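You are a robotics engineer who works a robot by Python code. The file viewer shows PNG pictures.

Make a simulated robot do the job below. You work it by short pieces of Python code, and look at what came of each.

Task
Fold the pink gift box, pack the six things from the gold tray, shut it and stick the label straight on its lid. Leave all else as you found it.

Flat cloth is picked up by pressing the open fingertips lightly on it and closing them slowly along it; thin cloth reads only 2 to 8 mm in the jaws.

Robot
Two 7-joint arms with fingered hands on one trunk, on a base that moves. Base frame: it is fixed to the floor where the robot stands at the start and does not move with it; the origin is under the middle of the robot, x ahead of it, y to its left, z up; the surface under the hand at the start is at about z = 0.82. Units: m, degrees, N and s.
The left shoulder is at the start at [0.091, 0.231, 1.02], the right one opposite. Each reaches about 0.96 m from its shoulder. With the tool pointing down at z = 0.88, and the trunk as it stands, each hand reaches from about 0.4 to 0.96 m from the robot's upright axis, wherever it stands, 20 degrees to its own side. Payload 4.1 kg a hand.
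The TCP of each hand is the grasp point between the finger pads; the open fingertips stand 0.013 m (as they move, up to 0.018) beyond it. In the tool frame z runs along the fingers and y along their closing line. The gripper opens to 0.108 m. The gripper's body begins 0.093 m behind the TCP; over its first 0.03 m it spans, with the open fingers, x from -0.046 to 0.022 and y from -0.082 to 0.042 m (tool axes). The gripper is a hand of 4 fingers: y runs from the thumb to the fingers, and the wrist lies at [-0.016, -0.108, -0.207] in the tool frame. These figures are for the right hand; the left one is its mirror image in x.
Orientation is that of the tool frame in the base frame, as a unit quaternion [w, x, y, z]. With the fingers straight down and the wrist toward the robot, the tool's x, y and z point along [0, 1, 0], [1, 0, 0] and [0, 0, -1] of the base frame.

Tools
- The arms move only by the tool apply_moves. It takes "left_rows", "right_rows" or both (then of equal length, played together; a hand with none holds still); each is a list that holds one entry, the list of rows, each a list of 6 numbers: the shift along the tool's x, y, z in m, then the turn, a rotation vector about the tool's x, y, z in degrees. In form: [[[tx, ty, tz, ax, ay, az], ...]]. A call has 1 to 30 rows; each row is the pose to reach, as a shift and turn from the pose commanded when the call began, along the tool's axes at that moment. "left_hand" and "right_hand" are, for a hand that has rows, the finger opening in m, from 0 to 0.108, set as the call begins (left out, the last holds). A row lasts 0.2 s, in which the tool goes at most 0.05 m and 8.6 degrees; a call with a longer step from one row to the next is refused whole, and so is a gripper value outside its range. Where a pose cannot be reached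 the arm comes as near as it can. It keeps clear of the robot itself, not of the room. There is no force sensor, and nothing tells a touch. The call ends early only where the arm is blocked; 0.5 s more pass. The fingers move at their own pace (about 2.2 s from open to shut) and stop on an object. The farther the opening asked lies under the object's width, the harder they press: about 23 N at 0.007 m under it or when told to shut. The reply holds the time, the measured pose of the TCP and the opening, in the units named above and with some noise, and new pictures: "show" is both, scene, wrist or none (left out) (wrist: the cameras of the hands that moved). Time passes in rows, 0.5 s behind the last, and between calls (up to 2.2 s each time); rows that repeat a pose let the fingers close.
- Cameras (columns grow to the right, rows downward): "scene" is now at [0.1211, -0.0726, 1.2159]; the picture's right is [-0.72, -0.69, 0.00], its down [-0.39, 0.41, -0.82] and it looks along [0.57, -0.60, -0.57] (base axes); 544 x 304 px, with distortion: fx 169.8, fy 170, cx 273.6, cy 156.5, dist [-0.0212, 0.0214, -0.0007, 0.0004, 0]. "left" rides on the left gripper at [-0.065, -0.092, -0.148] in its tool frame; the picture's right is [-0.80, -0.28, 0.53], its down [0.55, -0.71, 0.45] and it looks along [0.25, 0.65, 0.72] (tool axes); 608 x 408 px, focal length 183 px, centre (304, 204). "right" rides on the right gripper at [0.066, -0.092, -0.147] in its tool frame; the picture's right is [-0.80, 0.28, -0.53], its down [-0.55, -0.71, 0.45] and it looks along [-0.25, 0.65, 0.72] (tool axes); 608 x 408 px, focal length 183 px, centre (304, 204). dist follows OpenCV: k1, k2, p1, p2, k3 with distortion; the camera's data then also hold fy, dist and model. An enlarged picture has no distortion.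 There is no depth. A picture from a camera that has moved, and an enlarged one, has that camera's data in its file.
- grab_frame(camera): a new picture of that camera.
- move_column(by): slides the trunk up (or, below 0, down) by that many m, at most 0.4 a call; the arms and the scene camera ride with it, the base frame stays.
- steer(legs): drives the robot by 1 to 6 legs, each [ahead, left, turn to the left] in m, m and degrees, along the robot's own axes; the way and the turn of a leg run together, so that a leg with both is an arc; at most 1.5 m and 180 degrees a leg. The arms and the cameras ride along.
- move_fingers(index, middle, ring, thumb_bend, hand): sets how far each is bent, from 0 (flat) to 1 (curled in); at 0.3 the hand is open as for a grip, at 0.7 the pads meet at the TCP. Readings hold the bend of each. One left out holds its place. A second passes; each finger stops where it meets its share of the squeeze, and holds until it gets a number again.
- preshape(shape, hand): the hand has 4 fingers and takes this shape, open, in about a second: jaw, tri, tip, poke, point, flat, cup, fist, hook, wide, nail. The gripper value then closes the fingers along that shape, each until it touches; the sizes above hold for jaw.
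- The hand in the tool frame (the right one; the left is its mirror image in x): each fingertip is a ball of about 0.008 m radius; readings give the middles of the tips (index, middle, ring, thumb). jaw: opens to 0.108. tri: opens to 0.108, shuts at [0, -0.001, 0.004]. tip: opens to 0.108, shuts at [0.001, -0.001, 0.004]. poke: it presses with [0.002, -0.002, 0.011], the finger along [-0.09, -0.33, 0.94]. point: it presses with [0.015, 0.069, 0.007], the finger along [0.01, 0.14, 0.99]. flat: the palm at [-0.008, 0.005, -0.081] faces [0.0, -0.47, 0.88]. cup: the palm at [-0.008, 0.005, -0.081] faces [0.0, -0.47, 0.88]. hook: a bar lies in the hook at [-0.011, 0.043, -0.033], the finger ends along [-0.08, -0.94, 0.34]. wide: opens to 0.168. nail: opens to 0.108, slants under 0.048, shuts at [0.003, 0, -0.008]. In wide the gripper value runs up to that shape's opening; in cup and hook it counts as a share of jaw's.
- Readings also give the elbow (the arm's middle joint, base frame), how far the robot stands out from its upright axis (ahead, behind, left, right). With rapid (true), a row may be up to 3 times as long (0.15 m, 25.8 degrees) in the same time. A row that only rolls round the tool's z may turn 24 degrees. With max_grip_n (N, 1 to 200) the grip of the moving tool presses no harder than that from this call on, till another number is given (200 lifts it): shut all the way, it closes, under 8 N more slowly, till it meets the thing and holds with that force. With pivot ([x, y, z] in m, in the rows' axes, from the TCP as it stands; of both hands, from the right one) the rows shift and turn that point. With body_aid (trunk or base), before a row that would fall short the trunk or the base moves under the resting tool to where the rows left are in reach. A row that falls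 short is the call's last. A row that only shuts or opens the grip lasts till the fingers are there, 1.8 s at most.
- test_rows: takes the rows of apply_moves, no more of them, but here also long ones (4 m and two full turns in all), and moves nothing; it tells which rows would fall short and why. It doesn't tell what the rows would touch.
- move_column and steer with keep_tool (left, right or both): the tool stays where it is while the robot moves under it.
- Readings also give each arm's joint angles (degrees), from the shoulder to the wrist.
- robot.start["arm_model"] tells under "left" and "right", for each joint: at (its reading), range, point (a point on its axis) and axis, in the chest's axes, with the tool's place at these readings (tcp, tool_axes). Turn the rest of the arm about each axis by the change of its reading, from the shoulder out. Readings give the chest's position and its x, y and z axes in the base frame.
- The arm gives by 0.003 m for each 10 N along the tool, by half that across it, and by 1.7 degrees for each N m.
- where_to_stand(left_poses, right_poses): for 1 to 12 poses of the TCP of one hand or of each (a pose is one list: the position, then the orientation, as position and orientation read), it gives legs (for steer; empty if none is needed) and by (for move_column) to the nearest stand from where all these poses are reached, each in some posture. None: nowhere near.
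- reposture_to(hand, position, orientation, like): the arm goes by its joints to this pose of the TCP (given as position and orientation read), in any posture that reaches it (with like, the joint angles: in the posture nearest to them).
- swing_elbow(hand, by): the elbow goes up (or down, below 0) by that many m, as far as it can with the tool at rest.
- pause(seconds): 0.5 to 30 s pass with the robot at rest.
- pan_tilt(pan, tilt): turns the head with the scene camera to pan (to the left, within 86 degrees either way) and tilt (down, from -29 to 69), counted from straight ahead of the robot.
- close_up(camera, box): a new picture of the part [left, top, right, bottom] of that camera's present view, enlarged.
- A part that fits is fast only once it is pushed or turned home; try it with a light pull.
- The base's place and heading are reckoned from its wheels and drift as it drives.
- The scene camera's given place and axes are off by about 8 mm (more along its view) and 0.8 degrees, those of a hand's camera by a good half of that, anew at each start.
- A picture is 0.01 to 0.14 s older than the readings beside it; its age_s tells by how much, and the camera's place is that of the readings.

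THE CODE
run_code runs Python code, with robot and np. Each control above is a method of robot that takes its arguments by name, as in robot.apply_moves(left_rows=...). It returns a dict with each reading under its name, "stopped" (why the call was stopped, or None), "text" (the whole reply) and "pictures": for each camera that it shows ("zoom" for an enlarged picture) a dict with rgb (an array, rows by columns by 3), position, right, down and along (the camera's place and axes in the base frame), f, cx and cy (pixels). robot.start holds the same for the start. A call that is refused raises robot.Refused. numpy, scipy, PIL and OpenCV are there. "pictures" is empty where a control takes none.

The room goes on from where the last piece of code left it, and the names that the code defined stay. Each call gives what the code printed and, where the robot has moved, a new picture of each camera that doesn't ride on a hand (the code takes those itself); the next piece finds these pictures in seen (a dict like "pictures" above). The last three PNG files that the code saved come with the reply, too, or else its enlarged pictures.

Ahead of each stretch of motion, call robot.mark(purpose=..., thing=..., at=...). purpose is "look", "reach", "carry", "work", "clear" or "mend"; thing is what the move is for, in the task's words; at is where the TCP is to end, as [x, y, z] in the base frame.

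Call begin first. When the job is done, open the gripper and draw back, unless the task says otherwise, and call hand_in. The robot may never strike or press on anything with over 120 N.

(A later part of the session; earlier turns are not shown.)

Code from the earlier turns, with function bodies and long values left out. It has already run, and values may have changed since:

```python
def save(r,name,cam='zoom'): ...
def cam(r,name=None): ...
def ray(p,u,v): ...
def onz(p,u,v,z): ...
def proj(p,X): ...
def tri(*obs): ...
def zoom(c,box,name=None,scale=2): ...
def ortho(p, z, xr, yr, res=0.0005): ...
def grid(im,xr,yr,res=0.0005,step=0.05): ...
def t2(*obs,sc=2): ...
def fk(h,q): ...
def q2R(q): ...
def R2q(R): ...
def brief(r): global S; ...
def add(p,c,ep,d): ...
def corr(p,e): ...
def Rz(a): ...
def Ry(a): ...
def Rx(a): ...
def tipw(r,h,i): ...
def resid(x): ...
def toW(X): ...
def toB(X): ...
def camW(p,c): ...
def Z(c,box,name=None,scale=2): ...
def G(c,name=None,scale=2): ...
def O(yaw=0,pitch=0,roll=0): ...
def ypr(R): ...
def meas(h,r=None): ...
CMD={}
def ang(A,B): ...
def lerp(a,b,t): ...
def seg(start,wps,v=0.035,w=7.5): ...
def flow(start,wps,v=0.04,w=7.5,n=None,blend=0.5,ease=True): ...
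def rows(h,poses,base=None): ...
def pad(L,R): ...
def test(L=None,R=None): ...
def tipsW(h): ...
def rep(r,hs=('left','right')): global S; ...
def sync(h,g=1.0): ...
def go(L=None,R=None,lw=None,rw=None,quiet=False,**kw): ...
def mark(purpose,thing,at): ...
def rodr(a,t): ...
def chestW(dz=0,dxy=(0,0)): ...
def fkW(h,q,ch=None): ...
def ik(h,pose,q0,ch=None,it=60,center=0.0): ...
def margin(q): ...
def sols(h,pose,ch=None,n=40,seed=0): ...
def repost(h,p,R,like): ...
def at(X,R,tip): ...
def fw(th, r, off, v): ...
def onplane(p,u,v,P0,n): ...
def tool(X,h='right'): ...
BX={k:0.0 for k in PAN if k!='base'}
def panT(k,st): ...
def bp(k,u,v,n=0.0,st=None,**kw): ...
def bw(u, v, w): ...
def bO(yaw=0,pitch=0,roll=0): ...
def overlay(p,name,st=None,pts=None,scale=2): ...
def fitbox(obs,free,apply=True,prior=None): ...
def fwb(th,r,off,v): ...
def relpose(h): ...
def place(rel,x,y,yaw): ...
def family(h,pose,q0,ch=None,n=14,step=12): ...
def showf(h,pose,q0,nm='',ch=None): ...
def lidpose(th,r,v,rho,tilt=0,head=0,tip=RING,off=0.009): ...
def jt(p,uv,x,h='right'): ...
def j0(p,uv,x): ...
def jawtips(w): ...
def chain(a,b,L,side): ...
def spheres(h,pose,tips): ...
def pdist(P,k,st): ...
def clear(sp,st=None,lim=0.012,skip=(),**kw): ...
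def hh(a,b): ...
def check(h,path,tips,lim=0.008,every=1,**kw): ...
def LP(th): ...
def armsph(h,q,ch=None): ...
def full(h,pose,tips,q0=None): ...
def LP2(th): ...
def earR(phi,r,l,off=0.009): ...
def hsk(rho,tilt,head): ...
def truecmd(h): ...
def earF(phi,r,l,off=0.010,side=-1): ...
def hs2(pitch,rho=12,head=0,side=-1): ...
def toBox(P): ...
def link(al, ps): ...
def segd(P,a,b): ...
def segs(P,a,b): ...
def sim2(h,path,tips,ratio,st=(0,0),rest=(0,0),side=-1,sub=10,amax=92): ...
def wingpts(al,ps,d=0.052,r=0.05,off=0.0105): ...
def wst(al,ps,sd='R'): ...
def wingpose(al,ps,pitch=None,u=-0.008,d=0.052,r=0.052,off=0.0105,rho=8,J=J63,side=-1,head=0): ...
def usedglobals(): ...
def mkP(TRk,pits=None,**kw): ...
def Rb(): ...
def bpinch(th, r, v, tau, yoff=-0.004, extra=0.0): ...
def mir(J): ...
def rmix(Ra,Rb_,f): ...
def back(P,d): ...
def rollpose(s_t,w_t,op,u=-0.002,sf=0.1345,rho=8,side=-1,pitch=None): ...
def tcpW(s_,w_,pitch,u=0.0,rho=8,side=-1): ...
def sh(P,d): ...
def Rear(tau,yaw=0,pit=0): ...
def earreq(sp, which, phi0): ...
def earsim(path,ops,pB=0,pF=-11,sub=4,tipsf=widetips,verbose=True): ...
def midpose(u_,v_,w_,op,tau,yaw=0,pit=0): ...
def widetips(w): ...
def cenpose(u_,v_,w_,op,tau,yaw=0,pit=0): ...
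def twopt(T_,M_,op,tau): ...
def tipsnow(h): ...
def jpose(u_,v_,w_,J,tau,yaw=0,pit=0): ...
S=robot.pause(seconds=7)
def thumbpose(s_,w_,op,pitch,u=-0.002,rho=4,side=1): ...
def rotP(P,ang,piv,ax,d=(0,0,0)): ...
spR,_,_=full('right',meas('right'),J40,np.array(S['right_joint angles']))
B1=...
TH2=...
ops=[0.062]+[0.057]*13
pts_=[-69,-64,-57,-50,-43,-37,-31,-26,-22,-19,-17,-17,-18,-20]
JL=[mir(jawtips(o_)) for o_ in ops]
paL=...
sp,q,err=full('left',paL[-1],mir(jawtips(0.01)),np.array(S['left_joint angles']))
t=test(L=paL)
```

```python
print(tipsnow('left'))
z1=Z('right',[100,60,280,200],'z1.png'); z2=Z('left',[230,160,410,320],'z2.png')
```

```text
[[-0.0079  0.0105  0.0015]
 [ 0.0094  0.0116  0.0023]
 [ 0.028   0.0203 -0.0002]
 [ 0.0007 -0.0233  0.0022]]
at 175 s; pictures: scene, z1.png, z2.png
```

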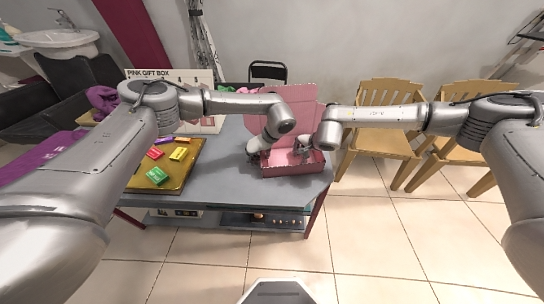

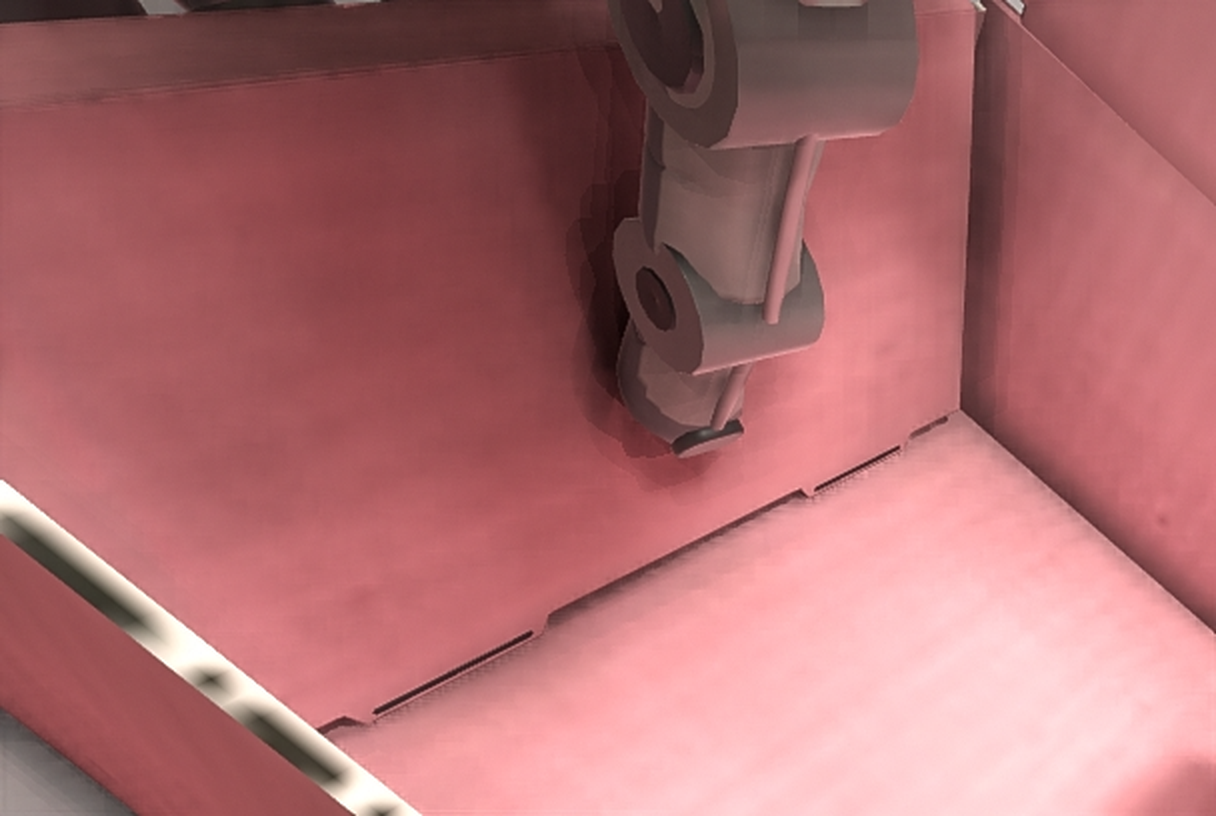

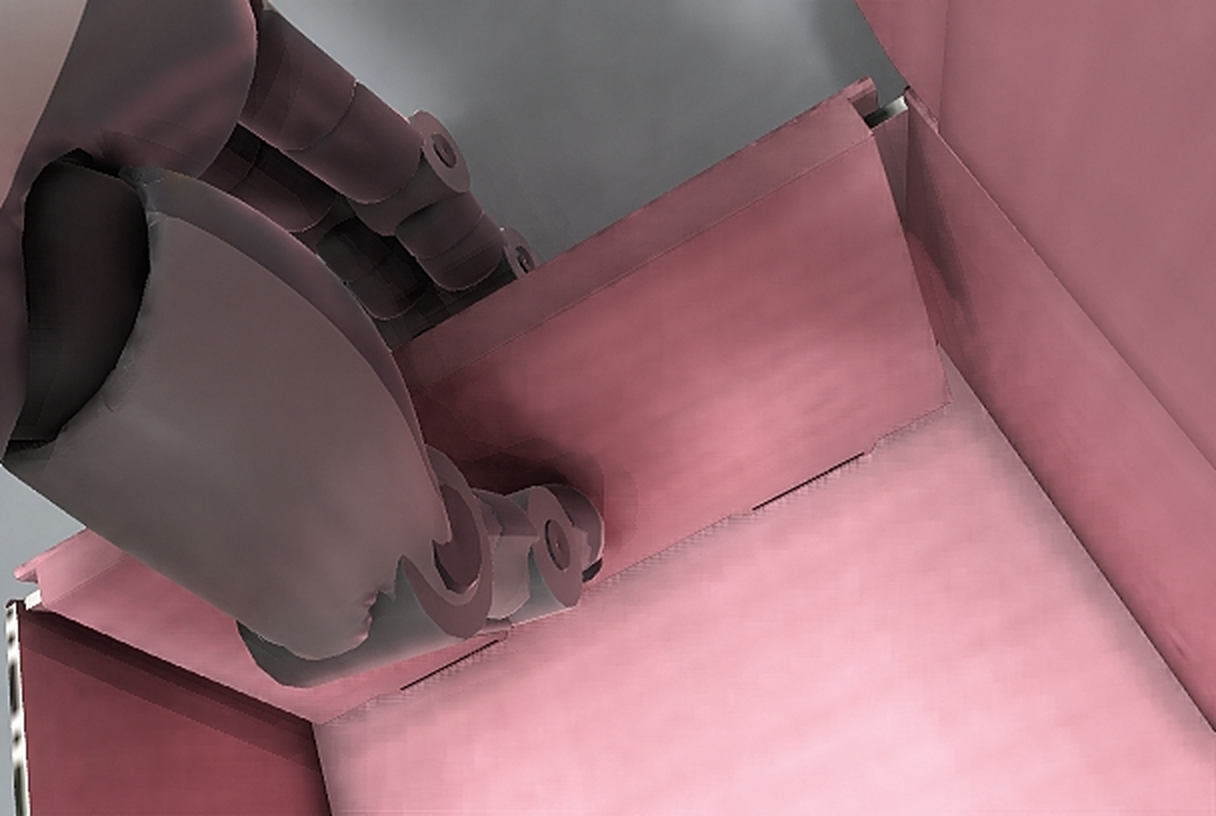

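```python
cL=CMD['left']
pivL=cL[0]+cL[1]@np.array([0,0.011,0.002]); axb=Rb()@np.array([1.,0,0])
paL=[rotP(cL,-a_,pivL,axb,(0,0,dz_)) for a_,dz_ in ((3,0.001),(6,0.002),(8,0.0025),(8,0.0025),(8,0.0025))]
print(toBox(paL[-1][0]+paL[-1][1]@np.array([0,-0.024,0.002]))-toBox(cL[0]+cL[1]@np.array([0,-0.024,0.002])),ypr(paL[-1][1]))
mark('mend','left inner wall of the pink gift box',paL[-1][0])
go(L=paL,lw=0.0,max_grip_n=200)
z1=Z('right',[100,60,280,200],'z1.png'); z2=Z('left',[230,160,410,320],'z2.png')
print([np.round(toBox(x_),4) for x_ in tipsW('left')])
```

```text
[0.     0.001  0.0073] [ 96.9 -16.1  -6.9]
t 176.6 stopped None chest z 1.1937
  l [0.0027 0.0529 0.038 ] [ 97.2 -15.8  -7.1] err mm [ 0.  -2.2 -0.9] deg 0.4 w 0.0123 wide [0.7, 0.7, 0.68, 0.59]
     tips [[-0.0077, 0.0085, 0.0029], [0.0106, 0.0096, 0.0029], [0.0268, 0.0116, -0.0016], [0.0008, -0.0227, 0.0029]] q [82.7, 31.8, -86.8, 81.0, -103.0, 93.0, -15.3] elb [-0.14  0.3   0.36]
  r [ 0.0184 -0.113   0.0166] [17.8  0.9  3. ] err mm [2.4 1.4 7.1] deg 0.9 w 0.0409 jaw [0.55, 0.54, 0.55, 0.54]
     tips [[0.0099, 0.0269, 0.0038], [-0.01, 0.0286, 0.0058], [-0.0278, 0.0273, 0.0013], [-0.0018, -0.0282, 0.0013]] q [72.4, 51.7, -82.9, 100.2, -130.9, 49.2, -115.9] elb [-0.2  -0.46  0.35]
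[array([0.0079, 0.1334, 0.0339]), array([-0.0103,  0.1341,  0.0313]), array([-0.0269,  0.1369,  0.0331]), array([-0.001 ,  0.1032,  0.0413])]
at 177 s; pictures: scene, z1.png, z2.png
```

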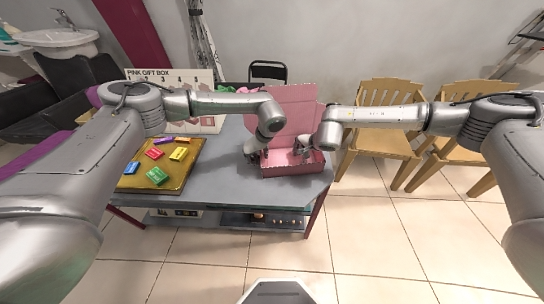

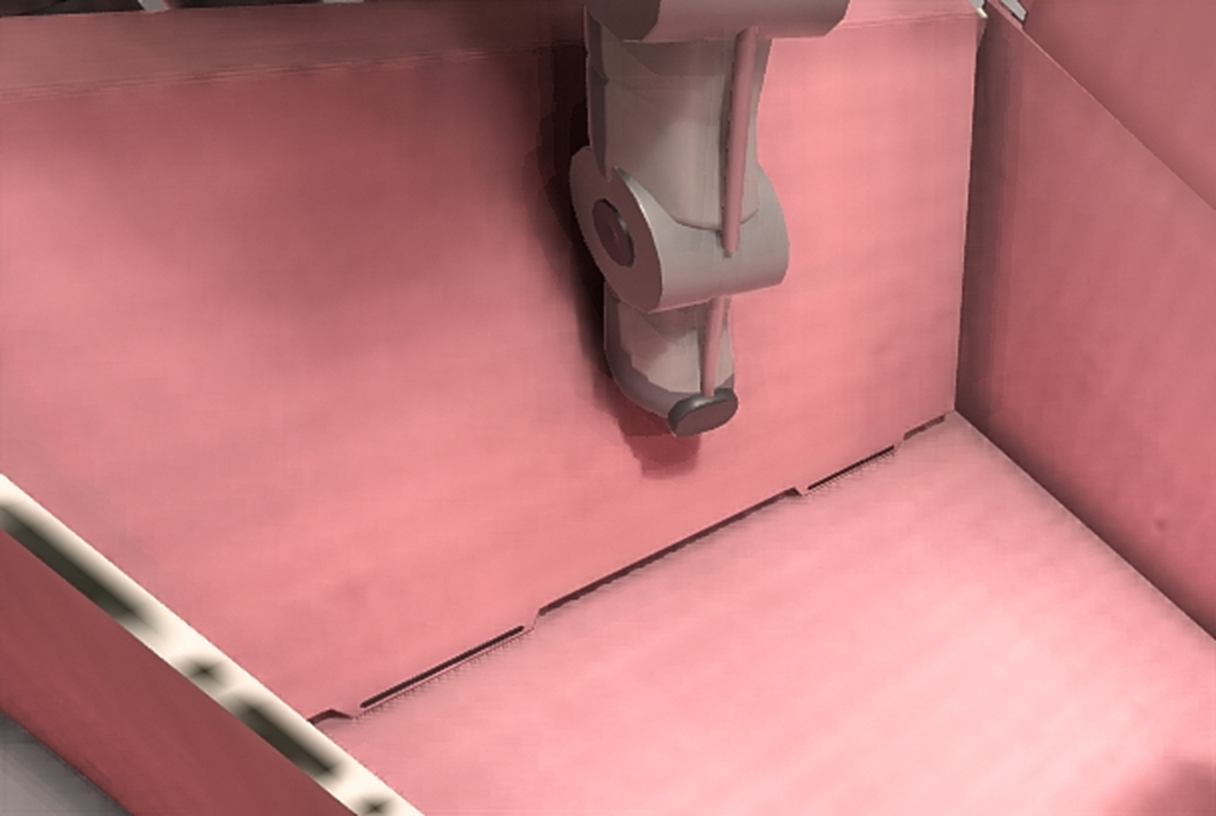

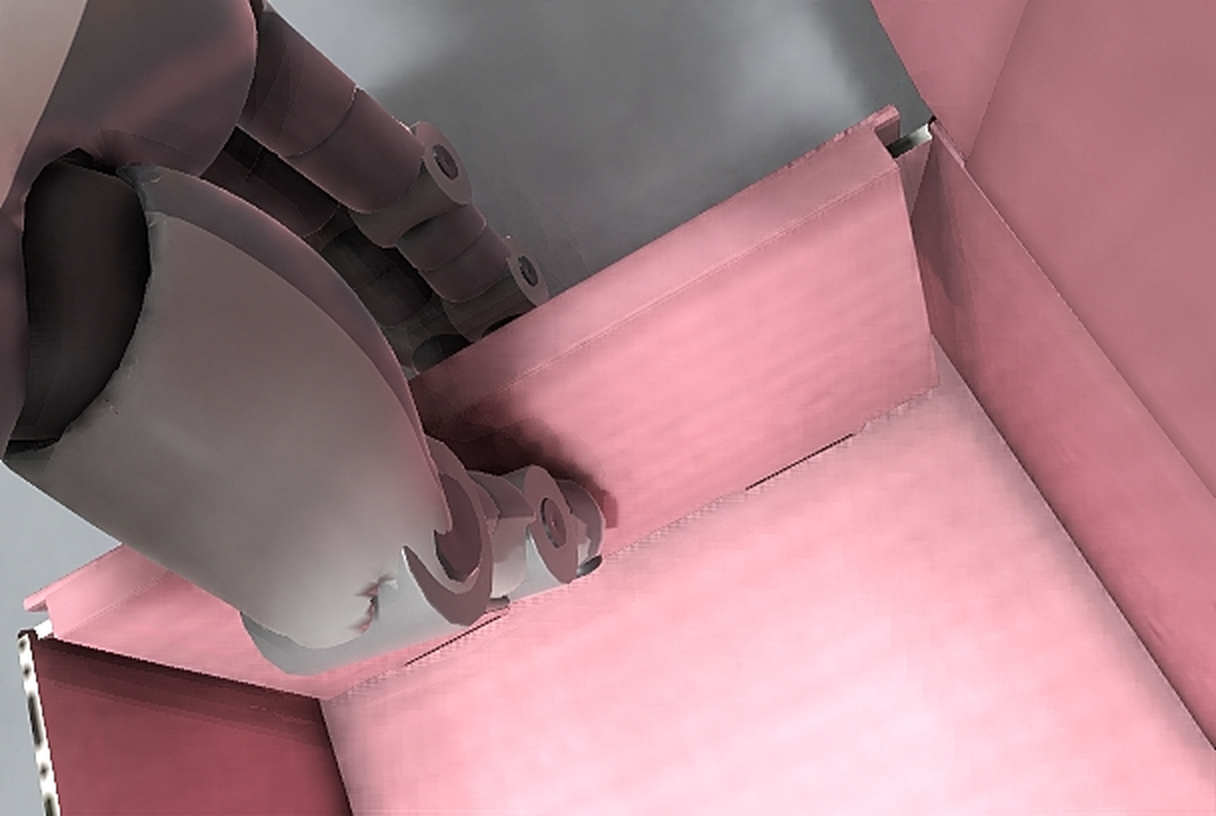

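```python
print(toBox(CMD['left'][0]))
paL=[tcpW(s_,w_,pt_,0.0,7,1) for s_,w_,pt_ in ((0.123,0.038,-15),(0.118,0.035,-13),(0.114,0.030,-10),(0.112,0.025,-7),(0.1115,0.021,-5.5),(0.1115,0.0195,-5))]
J32=mir(jawtips(0.032))
sp,q,err=full('left',paL[-1],J32,np.array(S['left_joint angles'])); print(np.round(q),hh(sp,spR),clear(sp,lim=0.012,skip=('sL','tL','iL','eFL','eBL')),[np.round(toBox(paL[-1][0]+paL[-1][1]@j_),4) for j_ in J32])
t=test(L=paL)
if 'short' not in t['text']:
    mark('mend','left inner wall of the pink gift box',paL[-1][0])
    go(L=paL,lw=0.032)
    z1=Z('right',[100,60,280,200],'z1.png'); z2=Z('left',[230,160,410,320],'z2.png')
    print([np.round(toBox(x_),4) for x_ in tipsW('left')])
```

```text
[-0.      0.1281  0.0389]
[  85.   22.  -91.   71. -104.  100.  -16.] w0/cam 24 base~m8(in)6 table~m8 4 [array([0.0095, 0.1346, 0.0146]), array([-0.009 ,  0.1346,  0.0123]), array([-0.0275,  0.1349,  0.0141]), array([-0.0012,  0.0878,  0.0184])]
every row is in reach
left fingertips at the last pose, as now bent (base frame): [[0.567, -0.537, 0.837], [0.55, -0.535, 0.835], [0.533, -0.53, 0.836], [0.556, -0.567, 0.838]]
t 178.3 stopped None chest z 1.1933
  l [0.0048 0.0396 0.0199] [95.8 -5.  -7.2] err mm [0.5 0.9 0.4] deg 0.2 w 0.0315 wide [0.61, 0.6, 0.6, 0.6]
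     tips [[-0.0084, 0.0216, 0.0033], [0.0104, 0.0219, 0.003], [0.028, 0.0221, -0.0003], [0.0, -0.0164, 0.0013]] q [84.3, 22.5, -91.0, 71.4, -104.0, 99.5, -16.0] elb [-0.13  0.24  0.36]
  r [ 0.0188 -0.1132  0.0164] [17.8  0.8  2.9] err mm [2.7 1.2 6.9] deg 0.8 w 0.0409 jaw [0.55, 0.55, 0.55, 0.54]
     tips [[0.0099, 0.0269, 0.0038], [-0.0097, 0.0279, 0.004], [-0.0278, 0.0273, 0.0013], [-0.0028, -0.0294, 0.0029]] q [72.4, 51.6, -82.9, 100.0, -130.6, 49.2, -116.2] elb [-0.2  -0.46  0.35]
[array([0.0096, 0.1336, 0.0158]), array([-0.0091,  0.134 ,  0.0138]), array([-0.027 ,  0.1345,  0.0148]), array([0.0005, 0.0959, 0.02  ])]
at 178 s; pictures: scene, z1.png, z2.png
```

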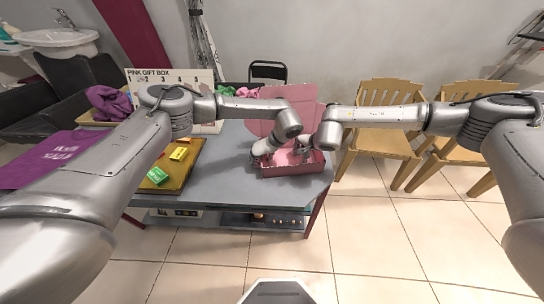

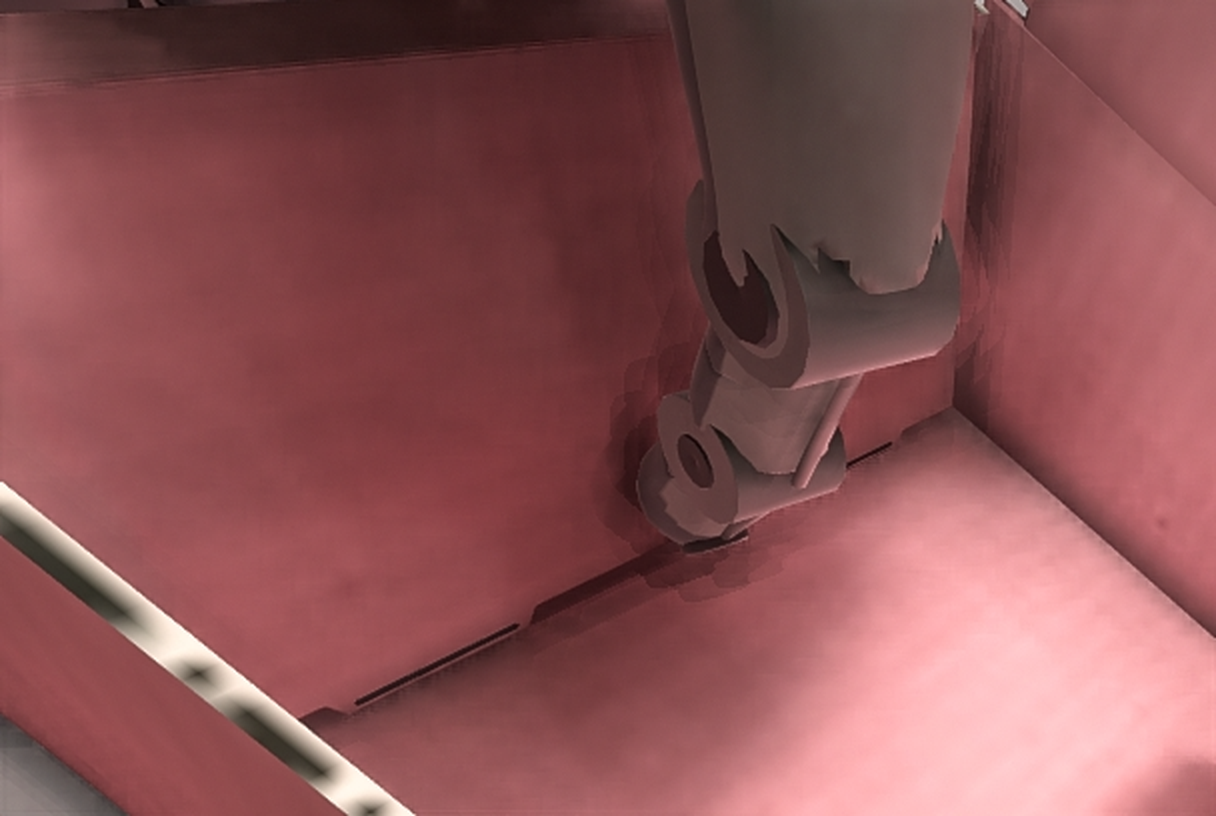

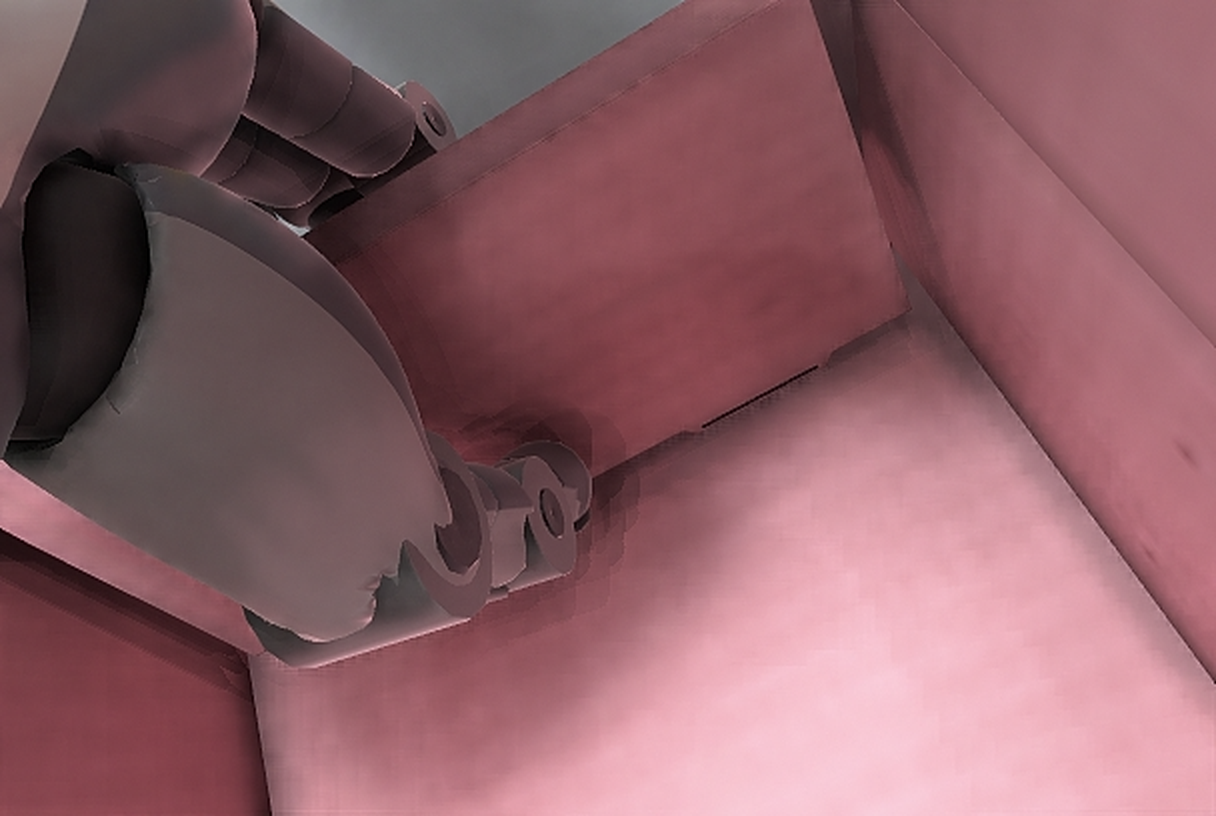

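```python
paL=[tcpW(s_,w_,pt_,0.0,7,1) for s_,w_,pt_ in ((0.115,0.018,-4.5),(0.119,0.0185,-4.5),(0.123,0.020,-5),(0.126,0.022,-5.5),(0.1275,0.0235,-6),(0.1275,0.0235,-6),(0.1275,0.0235,-6))]
mark('work','left inner wall of the pink gift box',paL[-1][0])
go(L=paL,lw=0.0,max_grip_n=200)
z1=Z('right',[100,60,280,200],'z1.png'); z2=Z('left',[230,140,410,300],'z2.png')
print([np.round(toBox(x_),4) for x_ in tipsW('left')])
```

```text
t 180.3 stopped None chest z 1.1928
  l [0.0027 0.0518 0.0207] [95.9 -5.8 -7. ] err mm [ 0.  -2.8 -2.8] deg 0.2 w 0.0113 wide [0.7, 0.7, 0.67, 0.65]
     tips [[-0.0096, 0.0085, 0.0029], [0.0103, 0.0098, 0.0029], [0.0278, 0.0125, -0.0012], [-0.0012, -0.0106, 0.0005]] q [84.1, 25.0, -91.0, 74.3, -104.0, 98.7, -15.7] elb [-0.13  0.26  0.36]
  r [ 0.0187 -0.113   0.0161] [17.9  0.7  3.3] err mm [2.7 1.4 6.6] deg 0.8 w 0.0414 jaw [0.55, 0.55, 0.55, 0.54]
     tips [[0.0099, 0.0269, 0.0038], [-0.0097, 0.0279, 0.004], [-0.0278, 0.0273, 0.0013], [-0.0028, -0.0294, 0.0029]] q [72.4, 51.6, -82.9, 100.1, -130.5, 49.1, -116.2] elb [-0.2  -0.46  0.35]
[array([0.0097, 0.1329, 0.0181]), array([-0.01  ,  0.1342,  0.0156]), array([-0.0278,  0.1374,  0.0173]), array([0.0008, 0.1142, 0.0214])]
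at 180 s; pictures: scene, z1.png, z2.png
```

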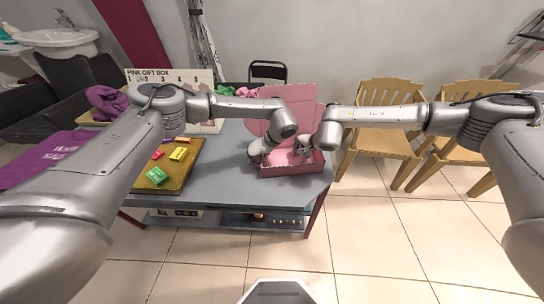

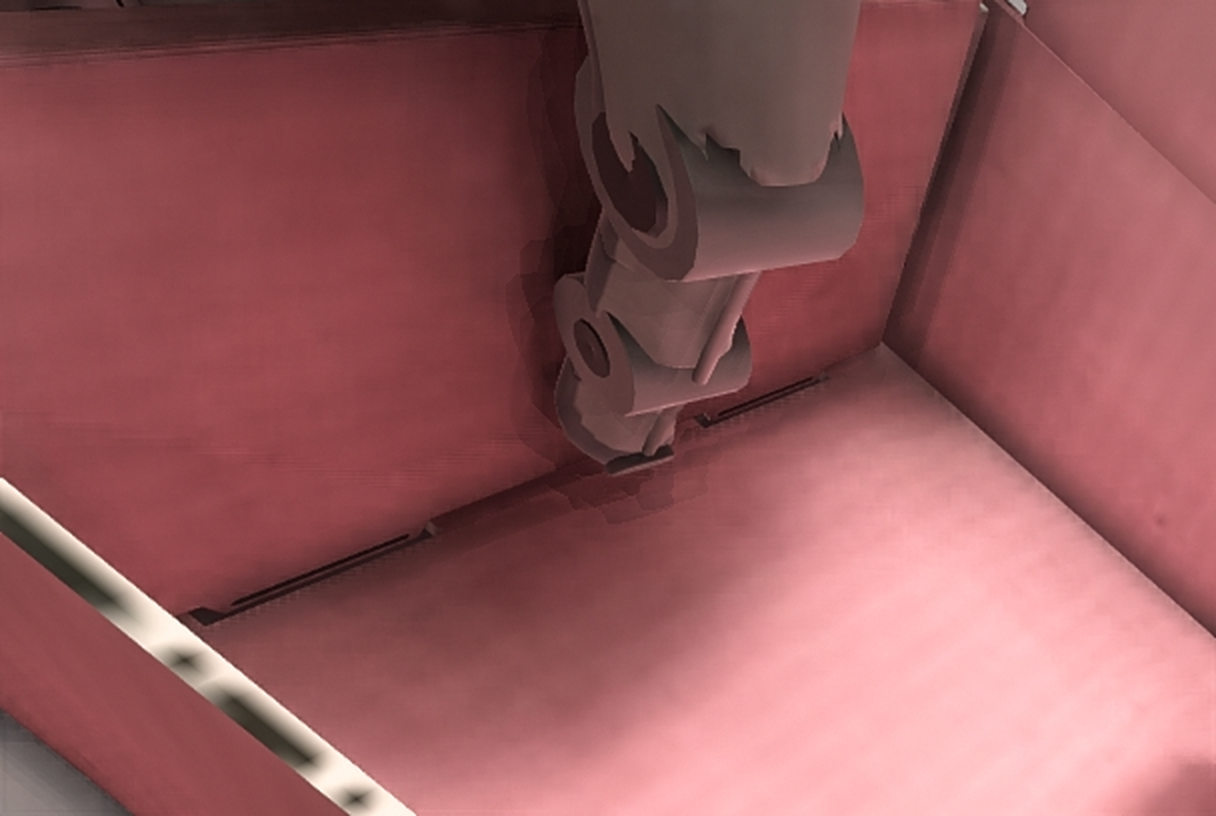

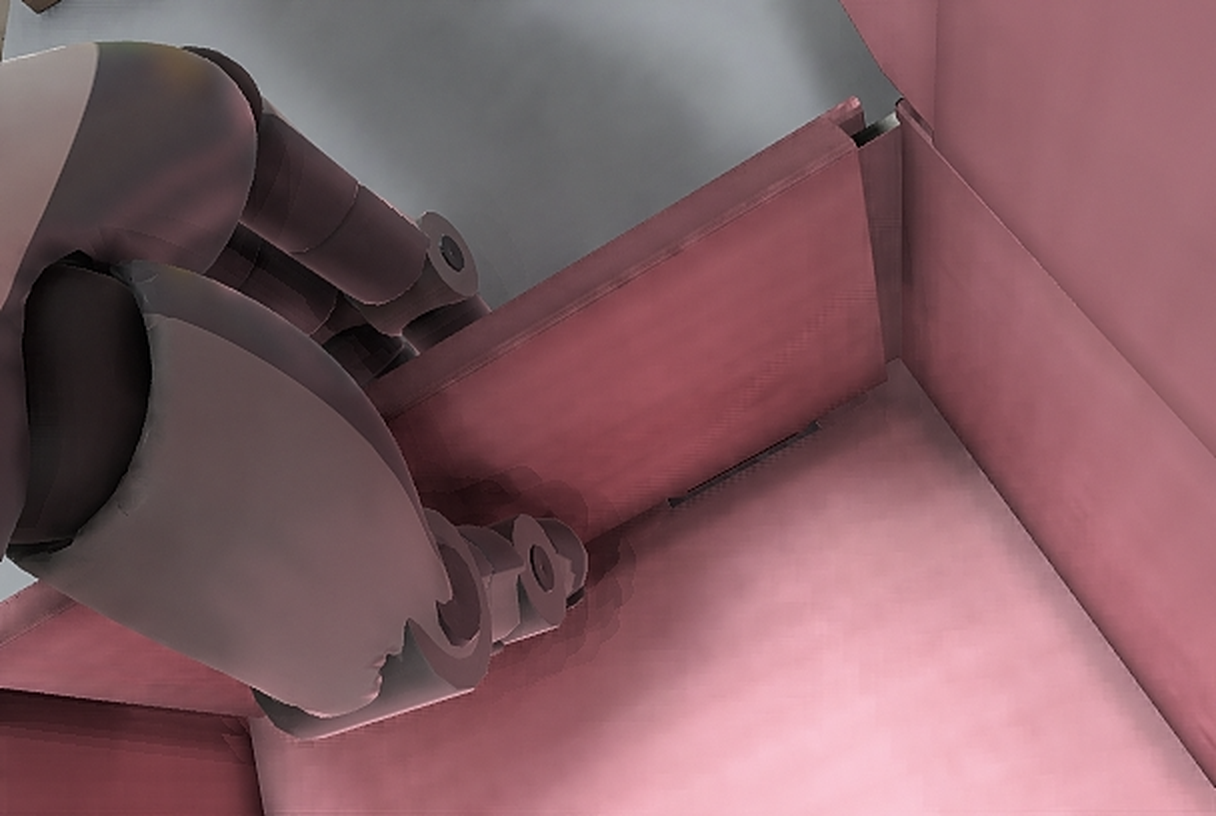

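```python
paL=[tcpW(s_,w_,pt_,0.0,7,1) for s_,w_,pt_ in ((0.126,0.020,-5.5),(0.125,0.017,-4.5),(0.1245,0.015,-4),(0.1245,0.0145,-4))]
mark('work','left inner wall of the pink gift box',paL[-1][0])
go(L=paL)
z1=Z('right',[100,60,280,200],'z1.png'); z2=Z('left',[230,140,410,300],'z2.png')
print([np.round(toBox(x_),4) for x_ in tipsW('left')])
```

```text
t 181.6 stopped None chest z 1.1926
  l [0.0038 0.0514 0.0191] [95.9 -3.9 -6.8] err mm [ 0.8 -0.2  4.6] deg 0.2 w 0.0117 wide [0.7, 0.7, 0.69, 0.65]
     tips [[-0.0077, 0.0099, 0.0028], [0.0101, 0.0104, 0.002], [0.0276, 0.0109, -0.0008], [-0.0001, -0.0108, 0.0009]] q [84.3, 23.4, -91.6, 71.9, -104.0, 100.0, -16.3] elb [-0.14  0.24  0.36]
  r [ 0.0186 -0.1133  0.0166] [17.6  0.6  3.1] err mm [2.5 1.1 7.1] deg 0.7 w 0.0385 jaw [0.55, 0.55, 0.55, 0.56]
     tips [[0.0099, 0.0269, 0.0038], [-0.0097, 0.0279, 0.004], [-0.0278, 0.0273, 0.0013], [-0.0022, -0.0273, 0.0034]] q [72.5, 51.5, -83.0, 99.6, -130.1, 49.1, -116.4] elb [-0.2  -0.45  0.35]
[array([0.0088, 0.1339, 0.0166]), array([-0.0089,  0.1345,  0.0152]), array([-0.0266,  0.1352,  0.0159]), array([0.0009, 0.1134, 0.019 ])]
at 182 s; pictures: scene, z1.png, z2.png
```

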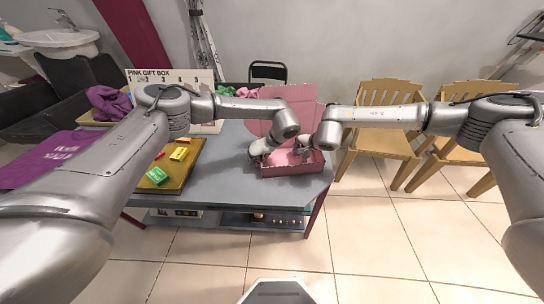

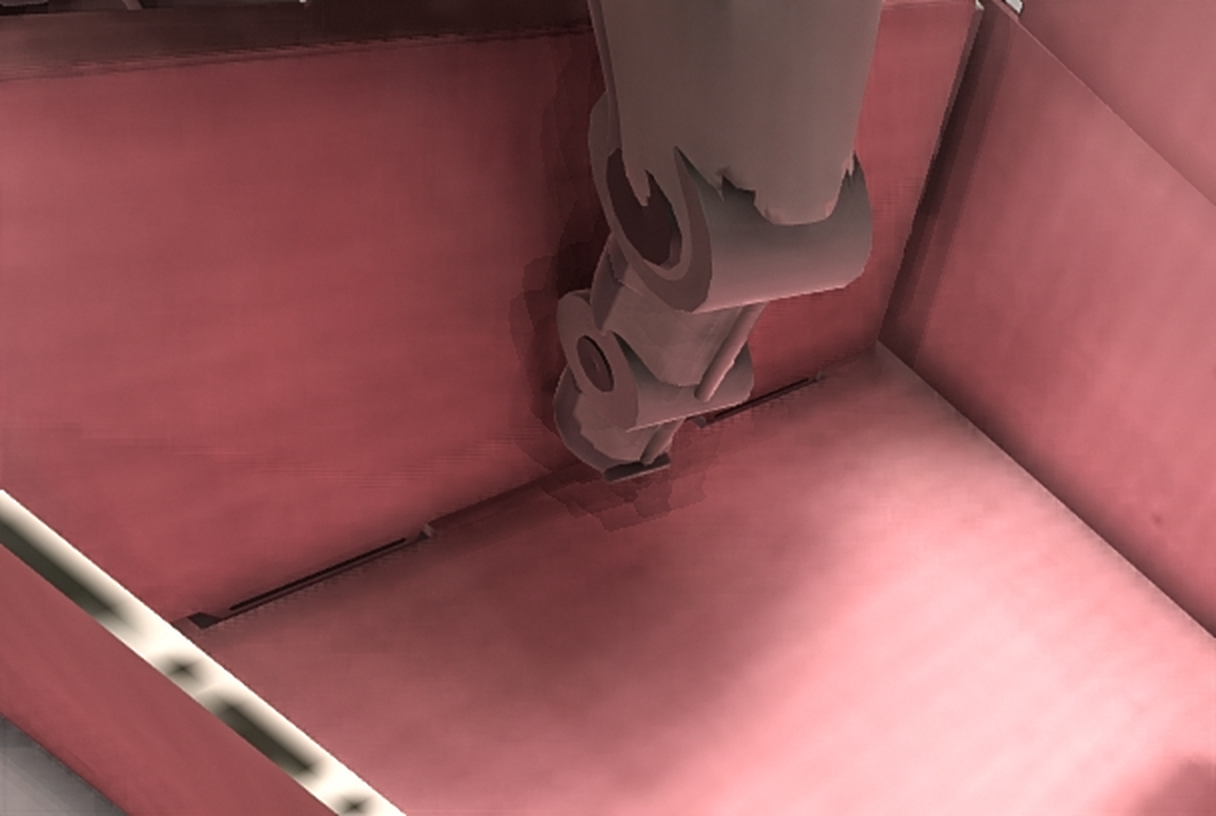

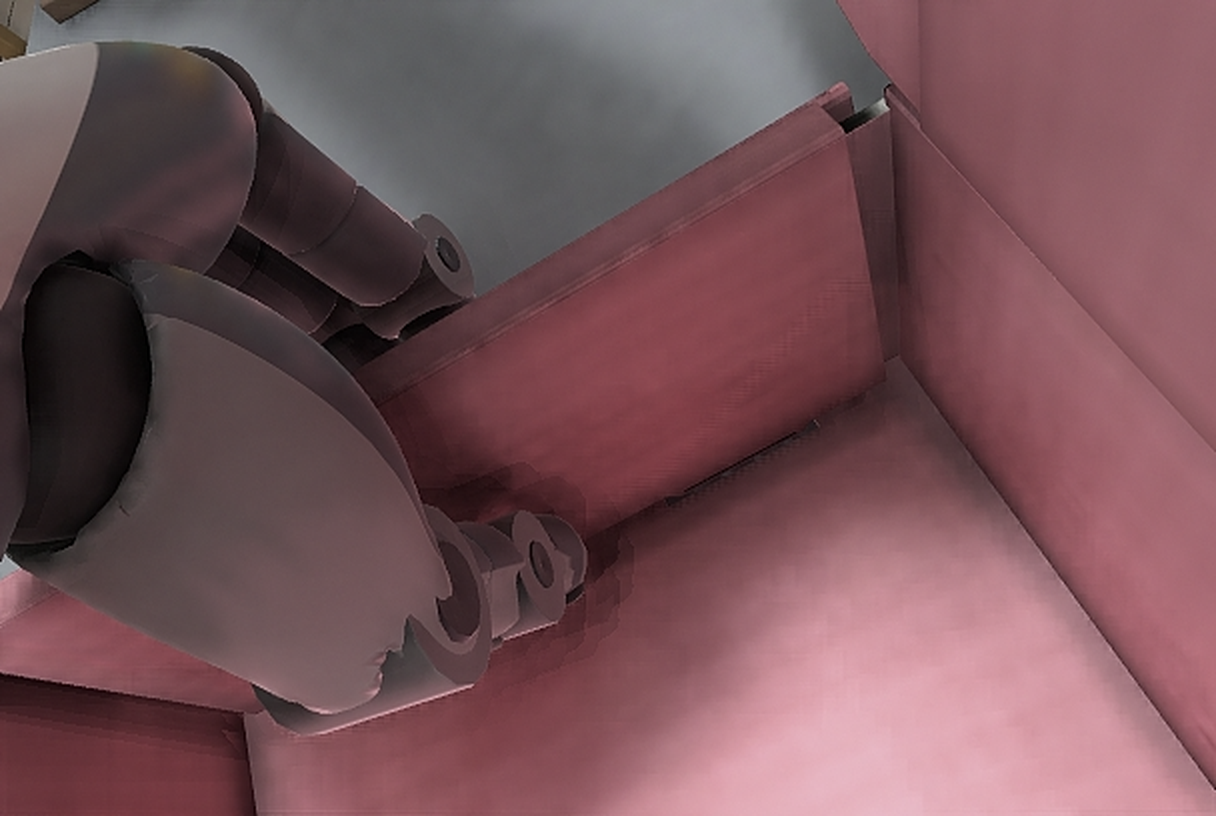

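```python
z1=Z('right',[112,135,182,182],'z1.png'); z2=Z('right',[190,105,250,145],'z2.png'); z3=Z('left',[310,195,380,242],'z3.png')
```

```text
at 182 s; pictures: z1.png, z2.png, z3.png
```

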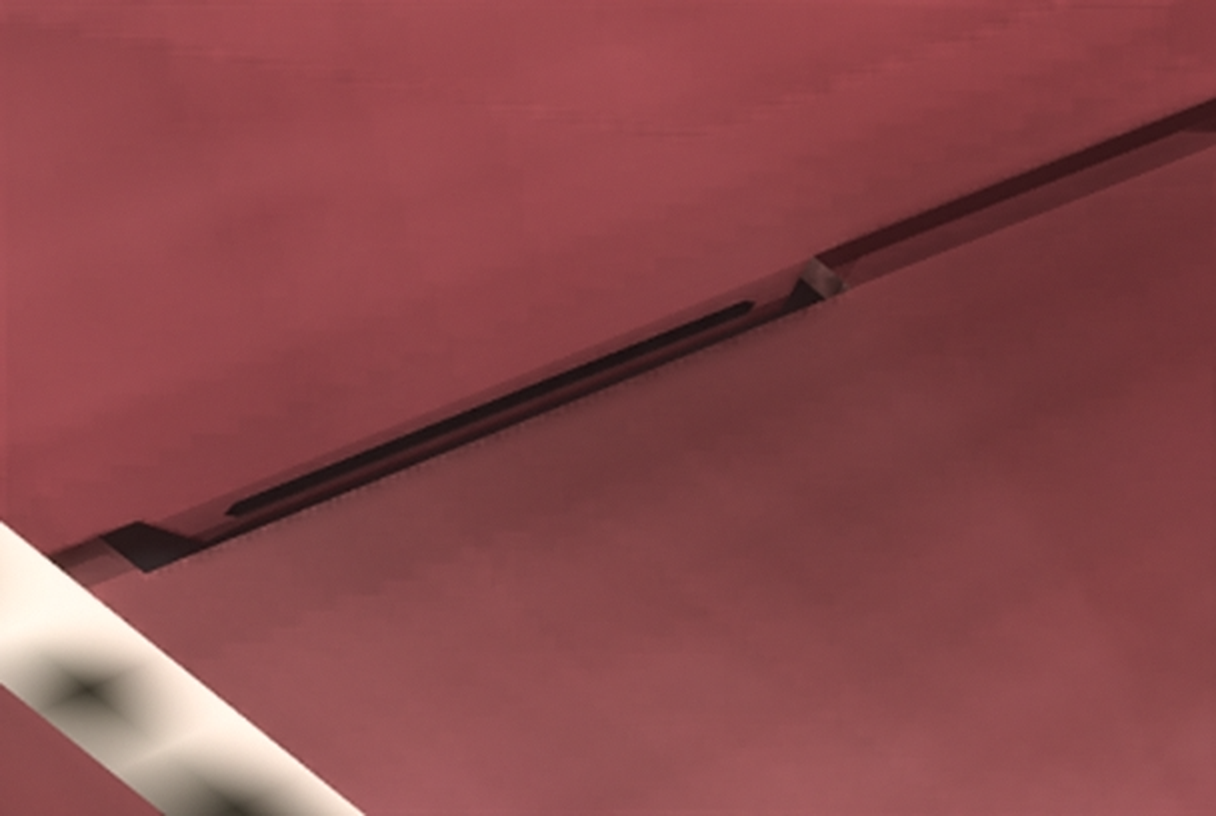

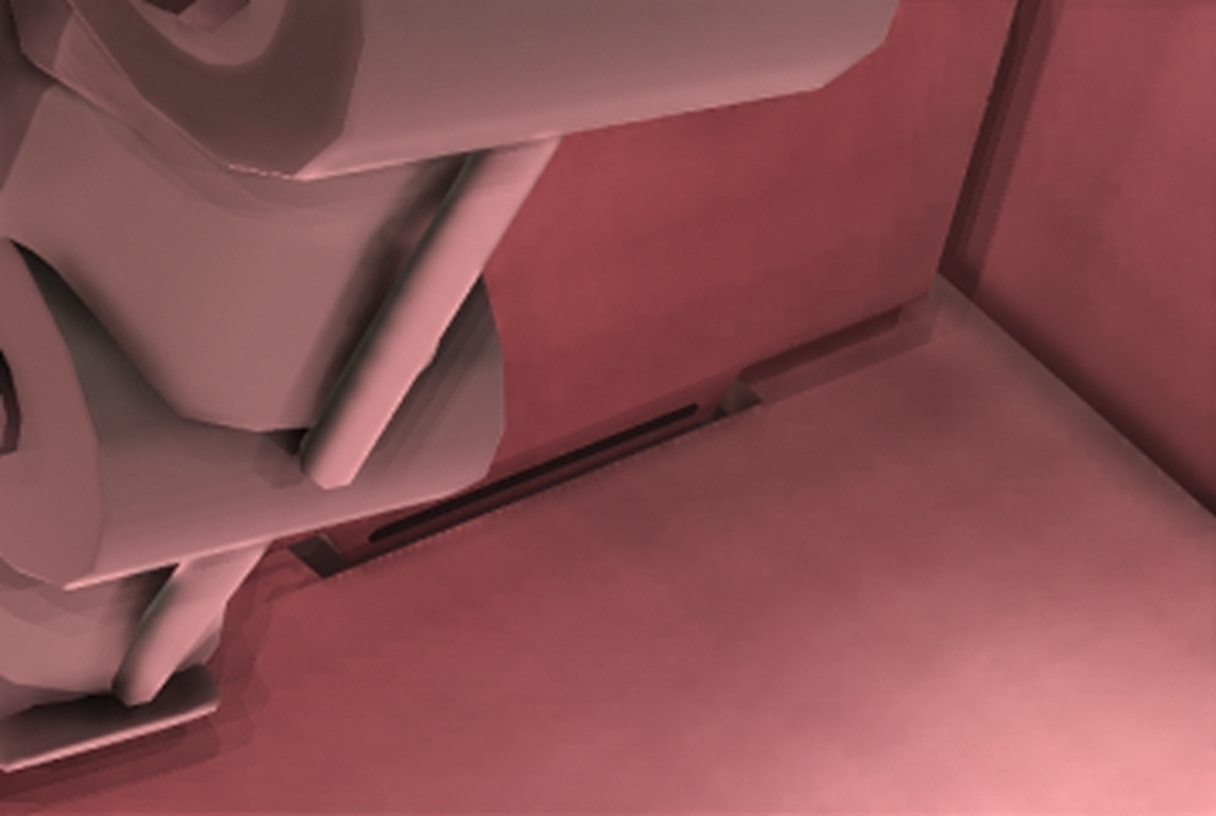

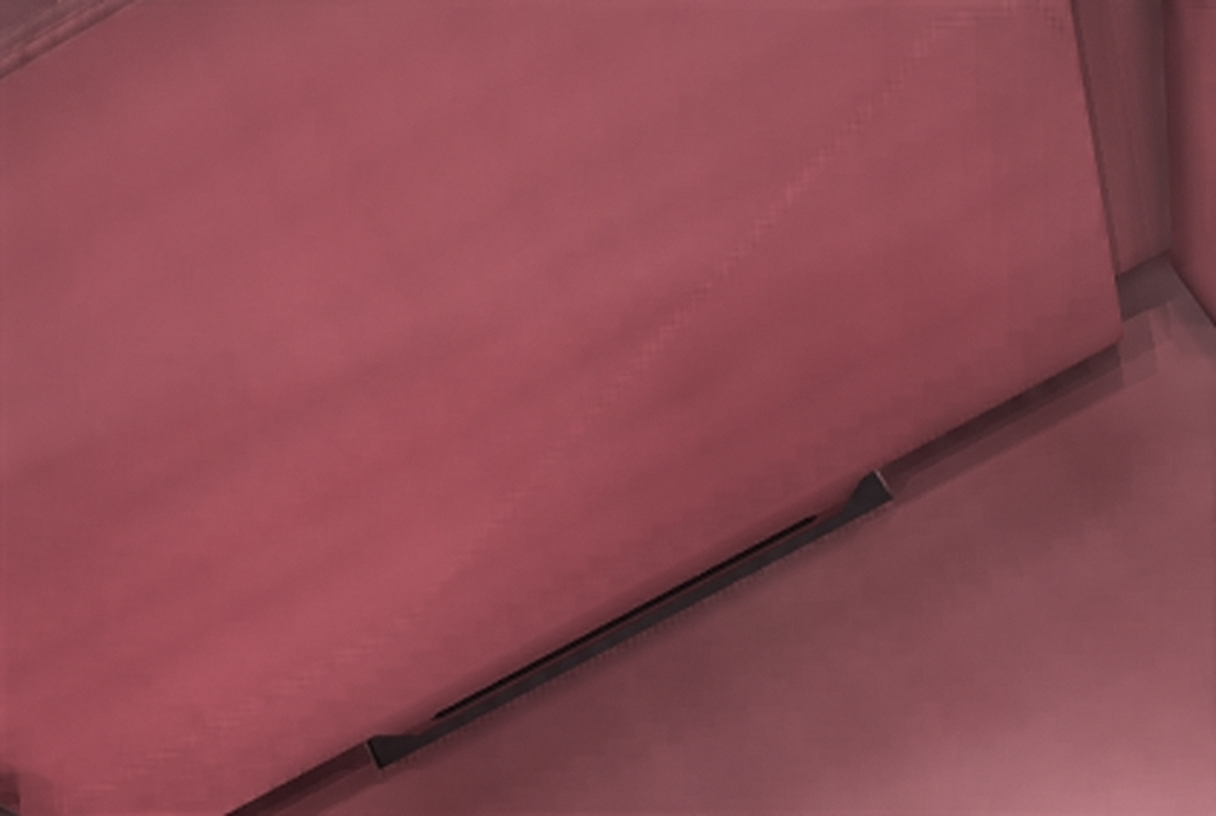

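```python
paL=[tcpW(s_,w_,pt_,0.0,7,1) for s_,w_,pt_ in ((0.1245,0.0135,-4),(0.1245,0.0122,-4),(0.1245,0.011,-4),(0.1245,0.011,-4))]
mark('work','left inner wall of the pink gift box',paL[-1][0])
go(L=paL,lw=0.0,max_grip_n=12)
z1=Z('right',[112,135,182,182],'z1.png'); z3=Z('left',[310,190,380,237],'z3.png'); z2=Z('left',[230,140,410,300],'z2.png')
print([np.round(toBox(x_),4) for x_ in tipsW('left')])
```

```text
t 182.9 stopped None chest z 1.1925
  l [0.0031 0.0518 0.0158] [95.9 -3.8 -6.9] err mm [0.  0.2 4.8] deg 0.2 w 0.013 wide [0.69, 0.7, 0.69, 0.65]
     tips [[-0.0084, 0.0097, 0.0029], [0.0091, 0.0099, 0.0016], [0.0273, 0.0112, -0.0006], [-0.0006, -0.011, 0.0016]] q [84.0, 23.2, -91.7, 71.6, -104.2, 99.7, -16.4] elb [-0.13  0.24  0.36]
  r [ 0.0187 -0.1138  0.016 ] [17.8  0.5  3.1] err mm [2.6 0.6 6.5] deg 0.6 w 0.0388 jaw [0.55, 0.55, 0.55, 0.56]
     tips [[0.0099, 0.0269, 0.0038], [-0.0097, 0.0279, 0.004], [-0.0278, 0.0273, 0.0013], [-0.0022, -0.0273, 0.0034]] q [72.5, 51.5, -83.1, 99.6, -130.0, 49.0, -116.6] elb [-0.2  -0.46  0.35]
[array([0.0088, 0.1341, 0.0133]), array([-0.0087,  0.1345,  0.0125]), array([-0.027 ,  0.1359,  0.0124]), array([0.0007, 0.1136, 0.015 ])]
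at 183 s; pictures: scene, z1.png, z3.png, z2.png
```

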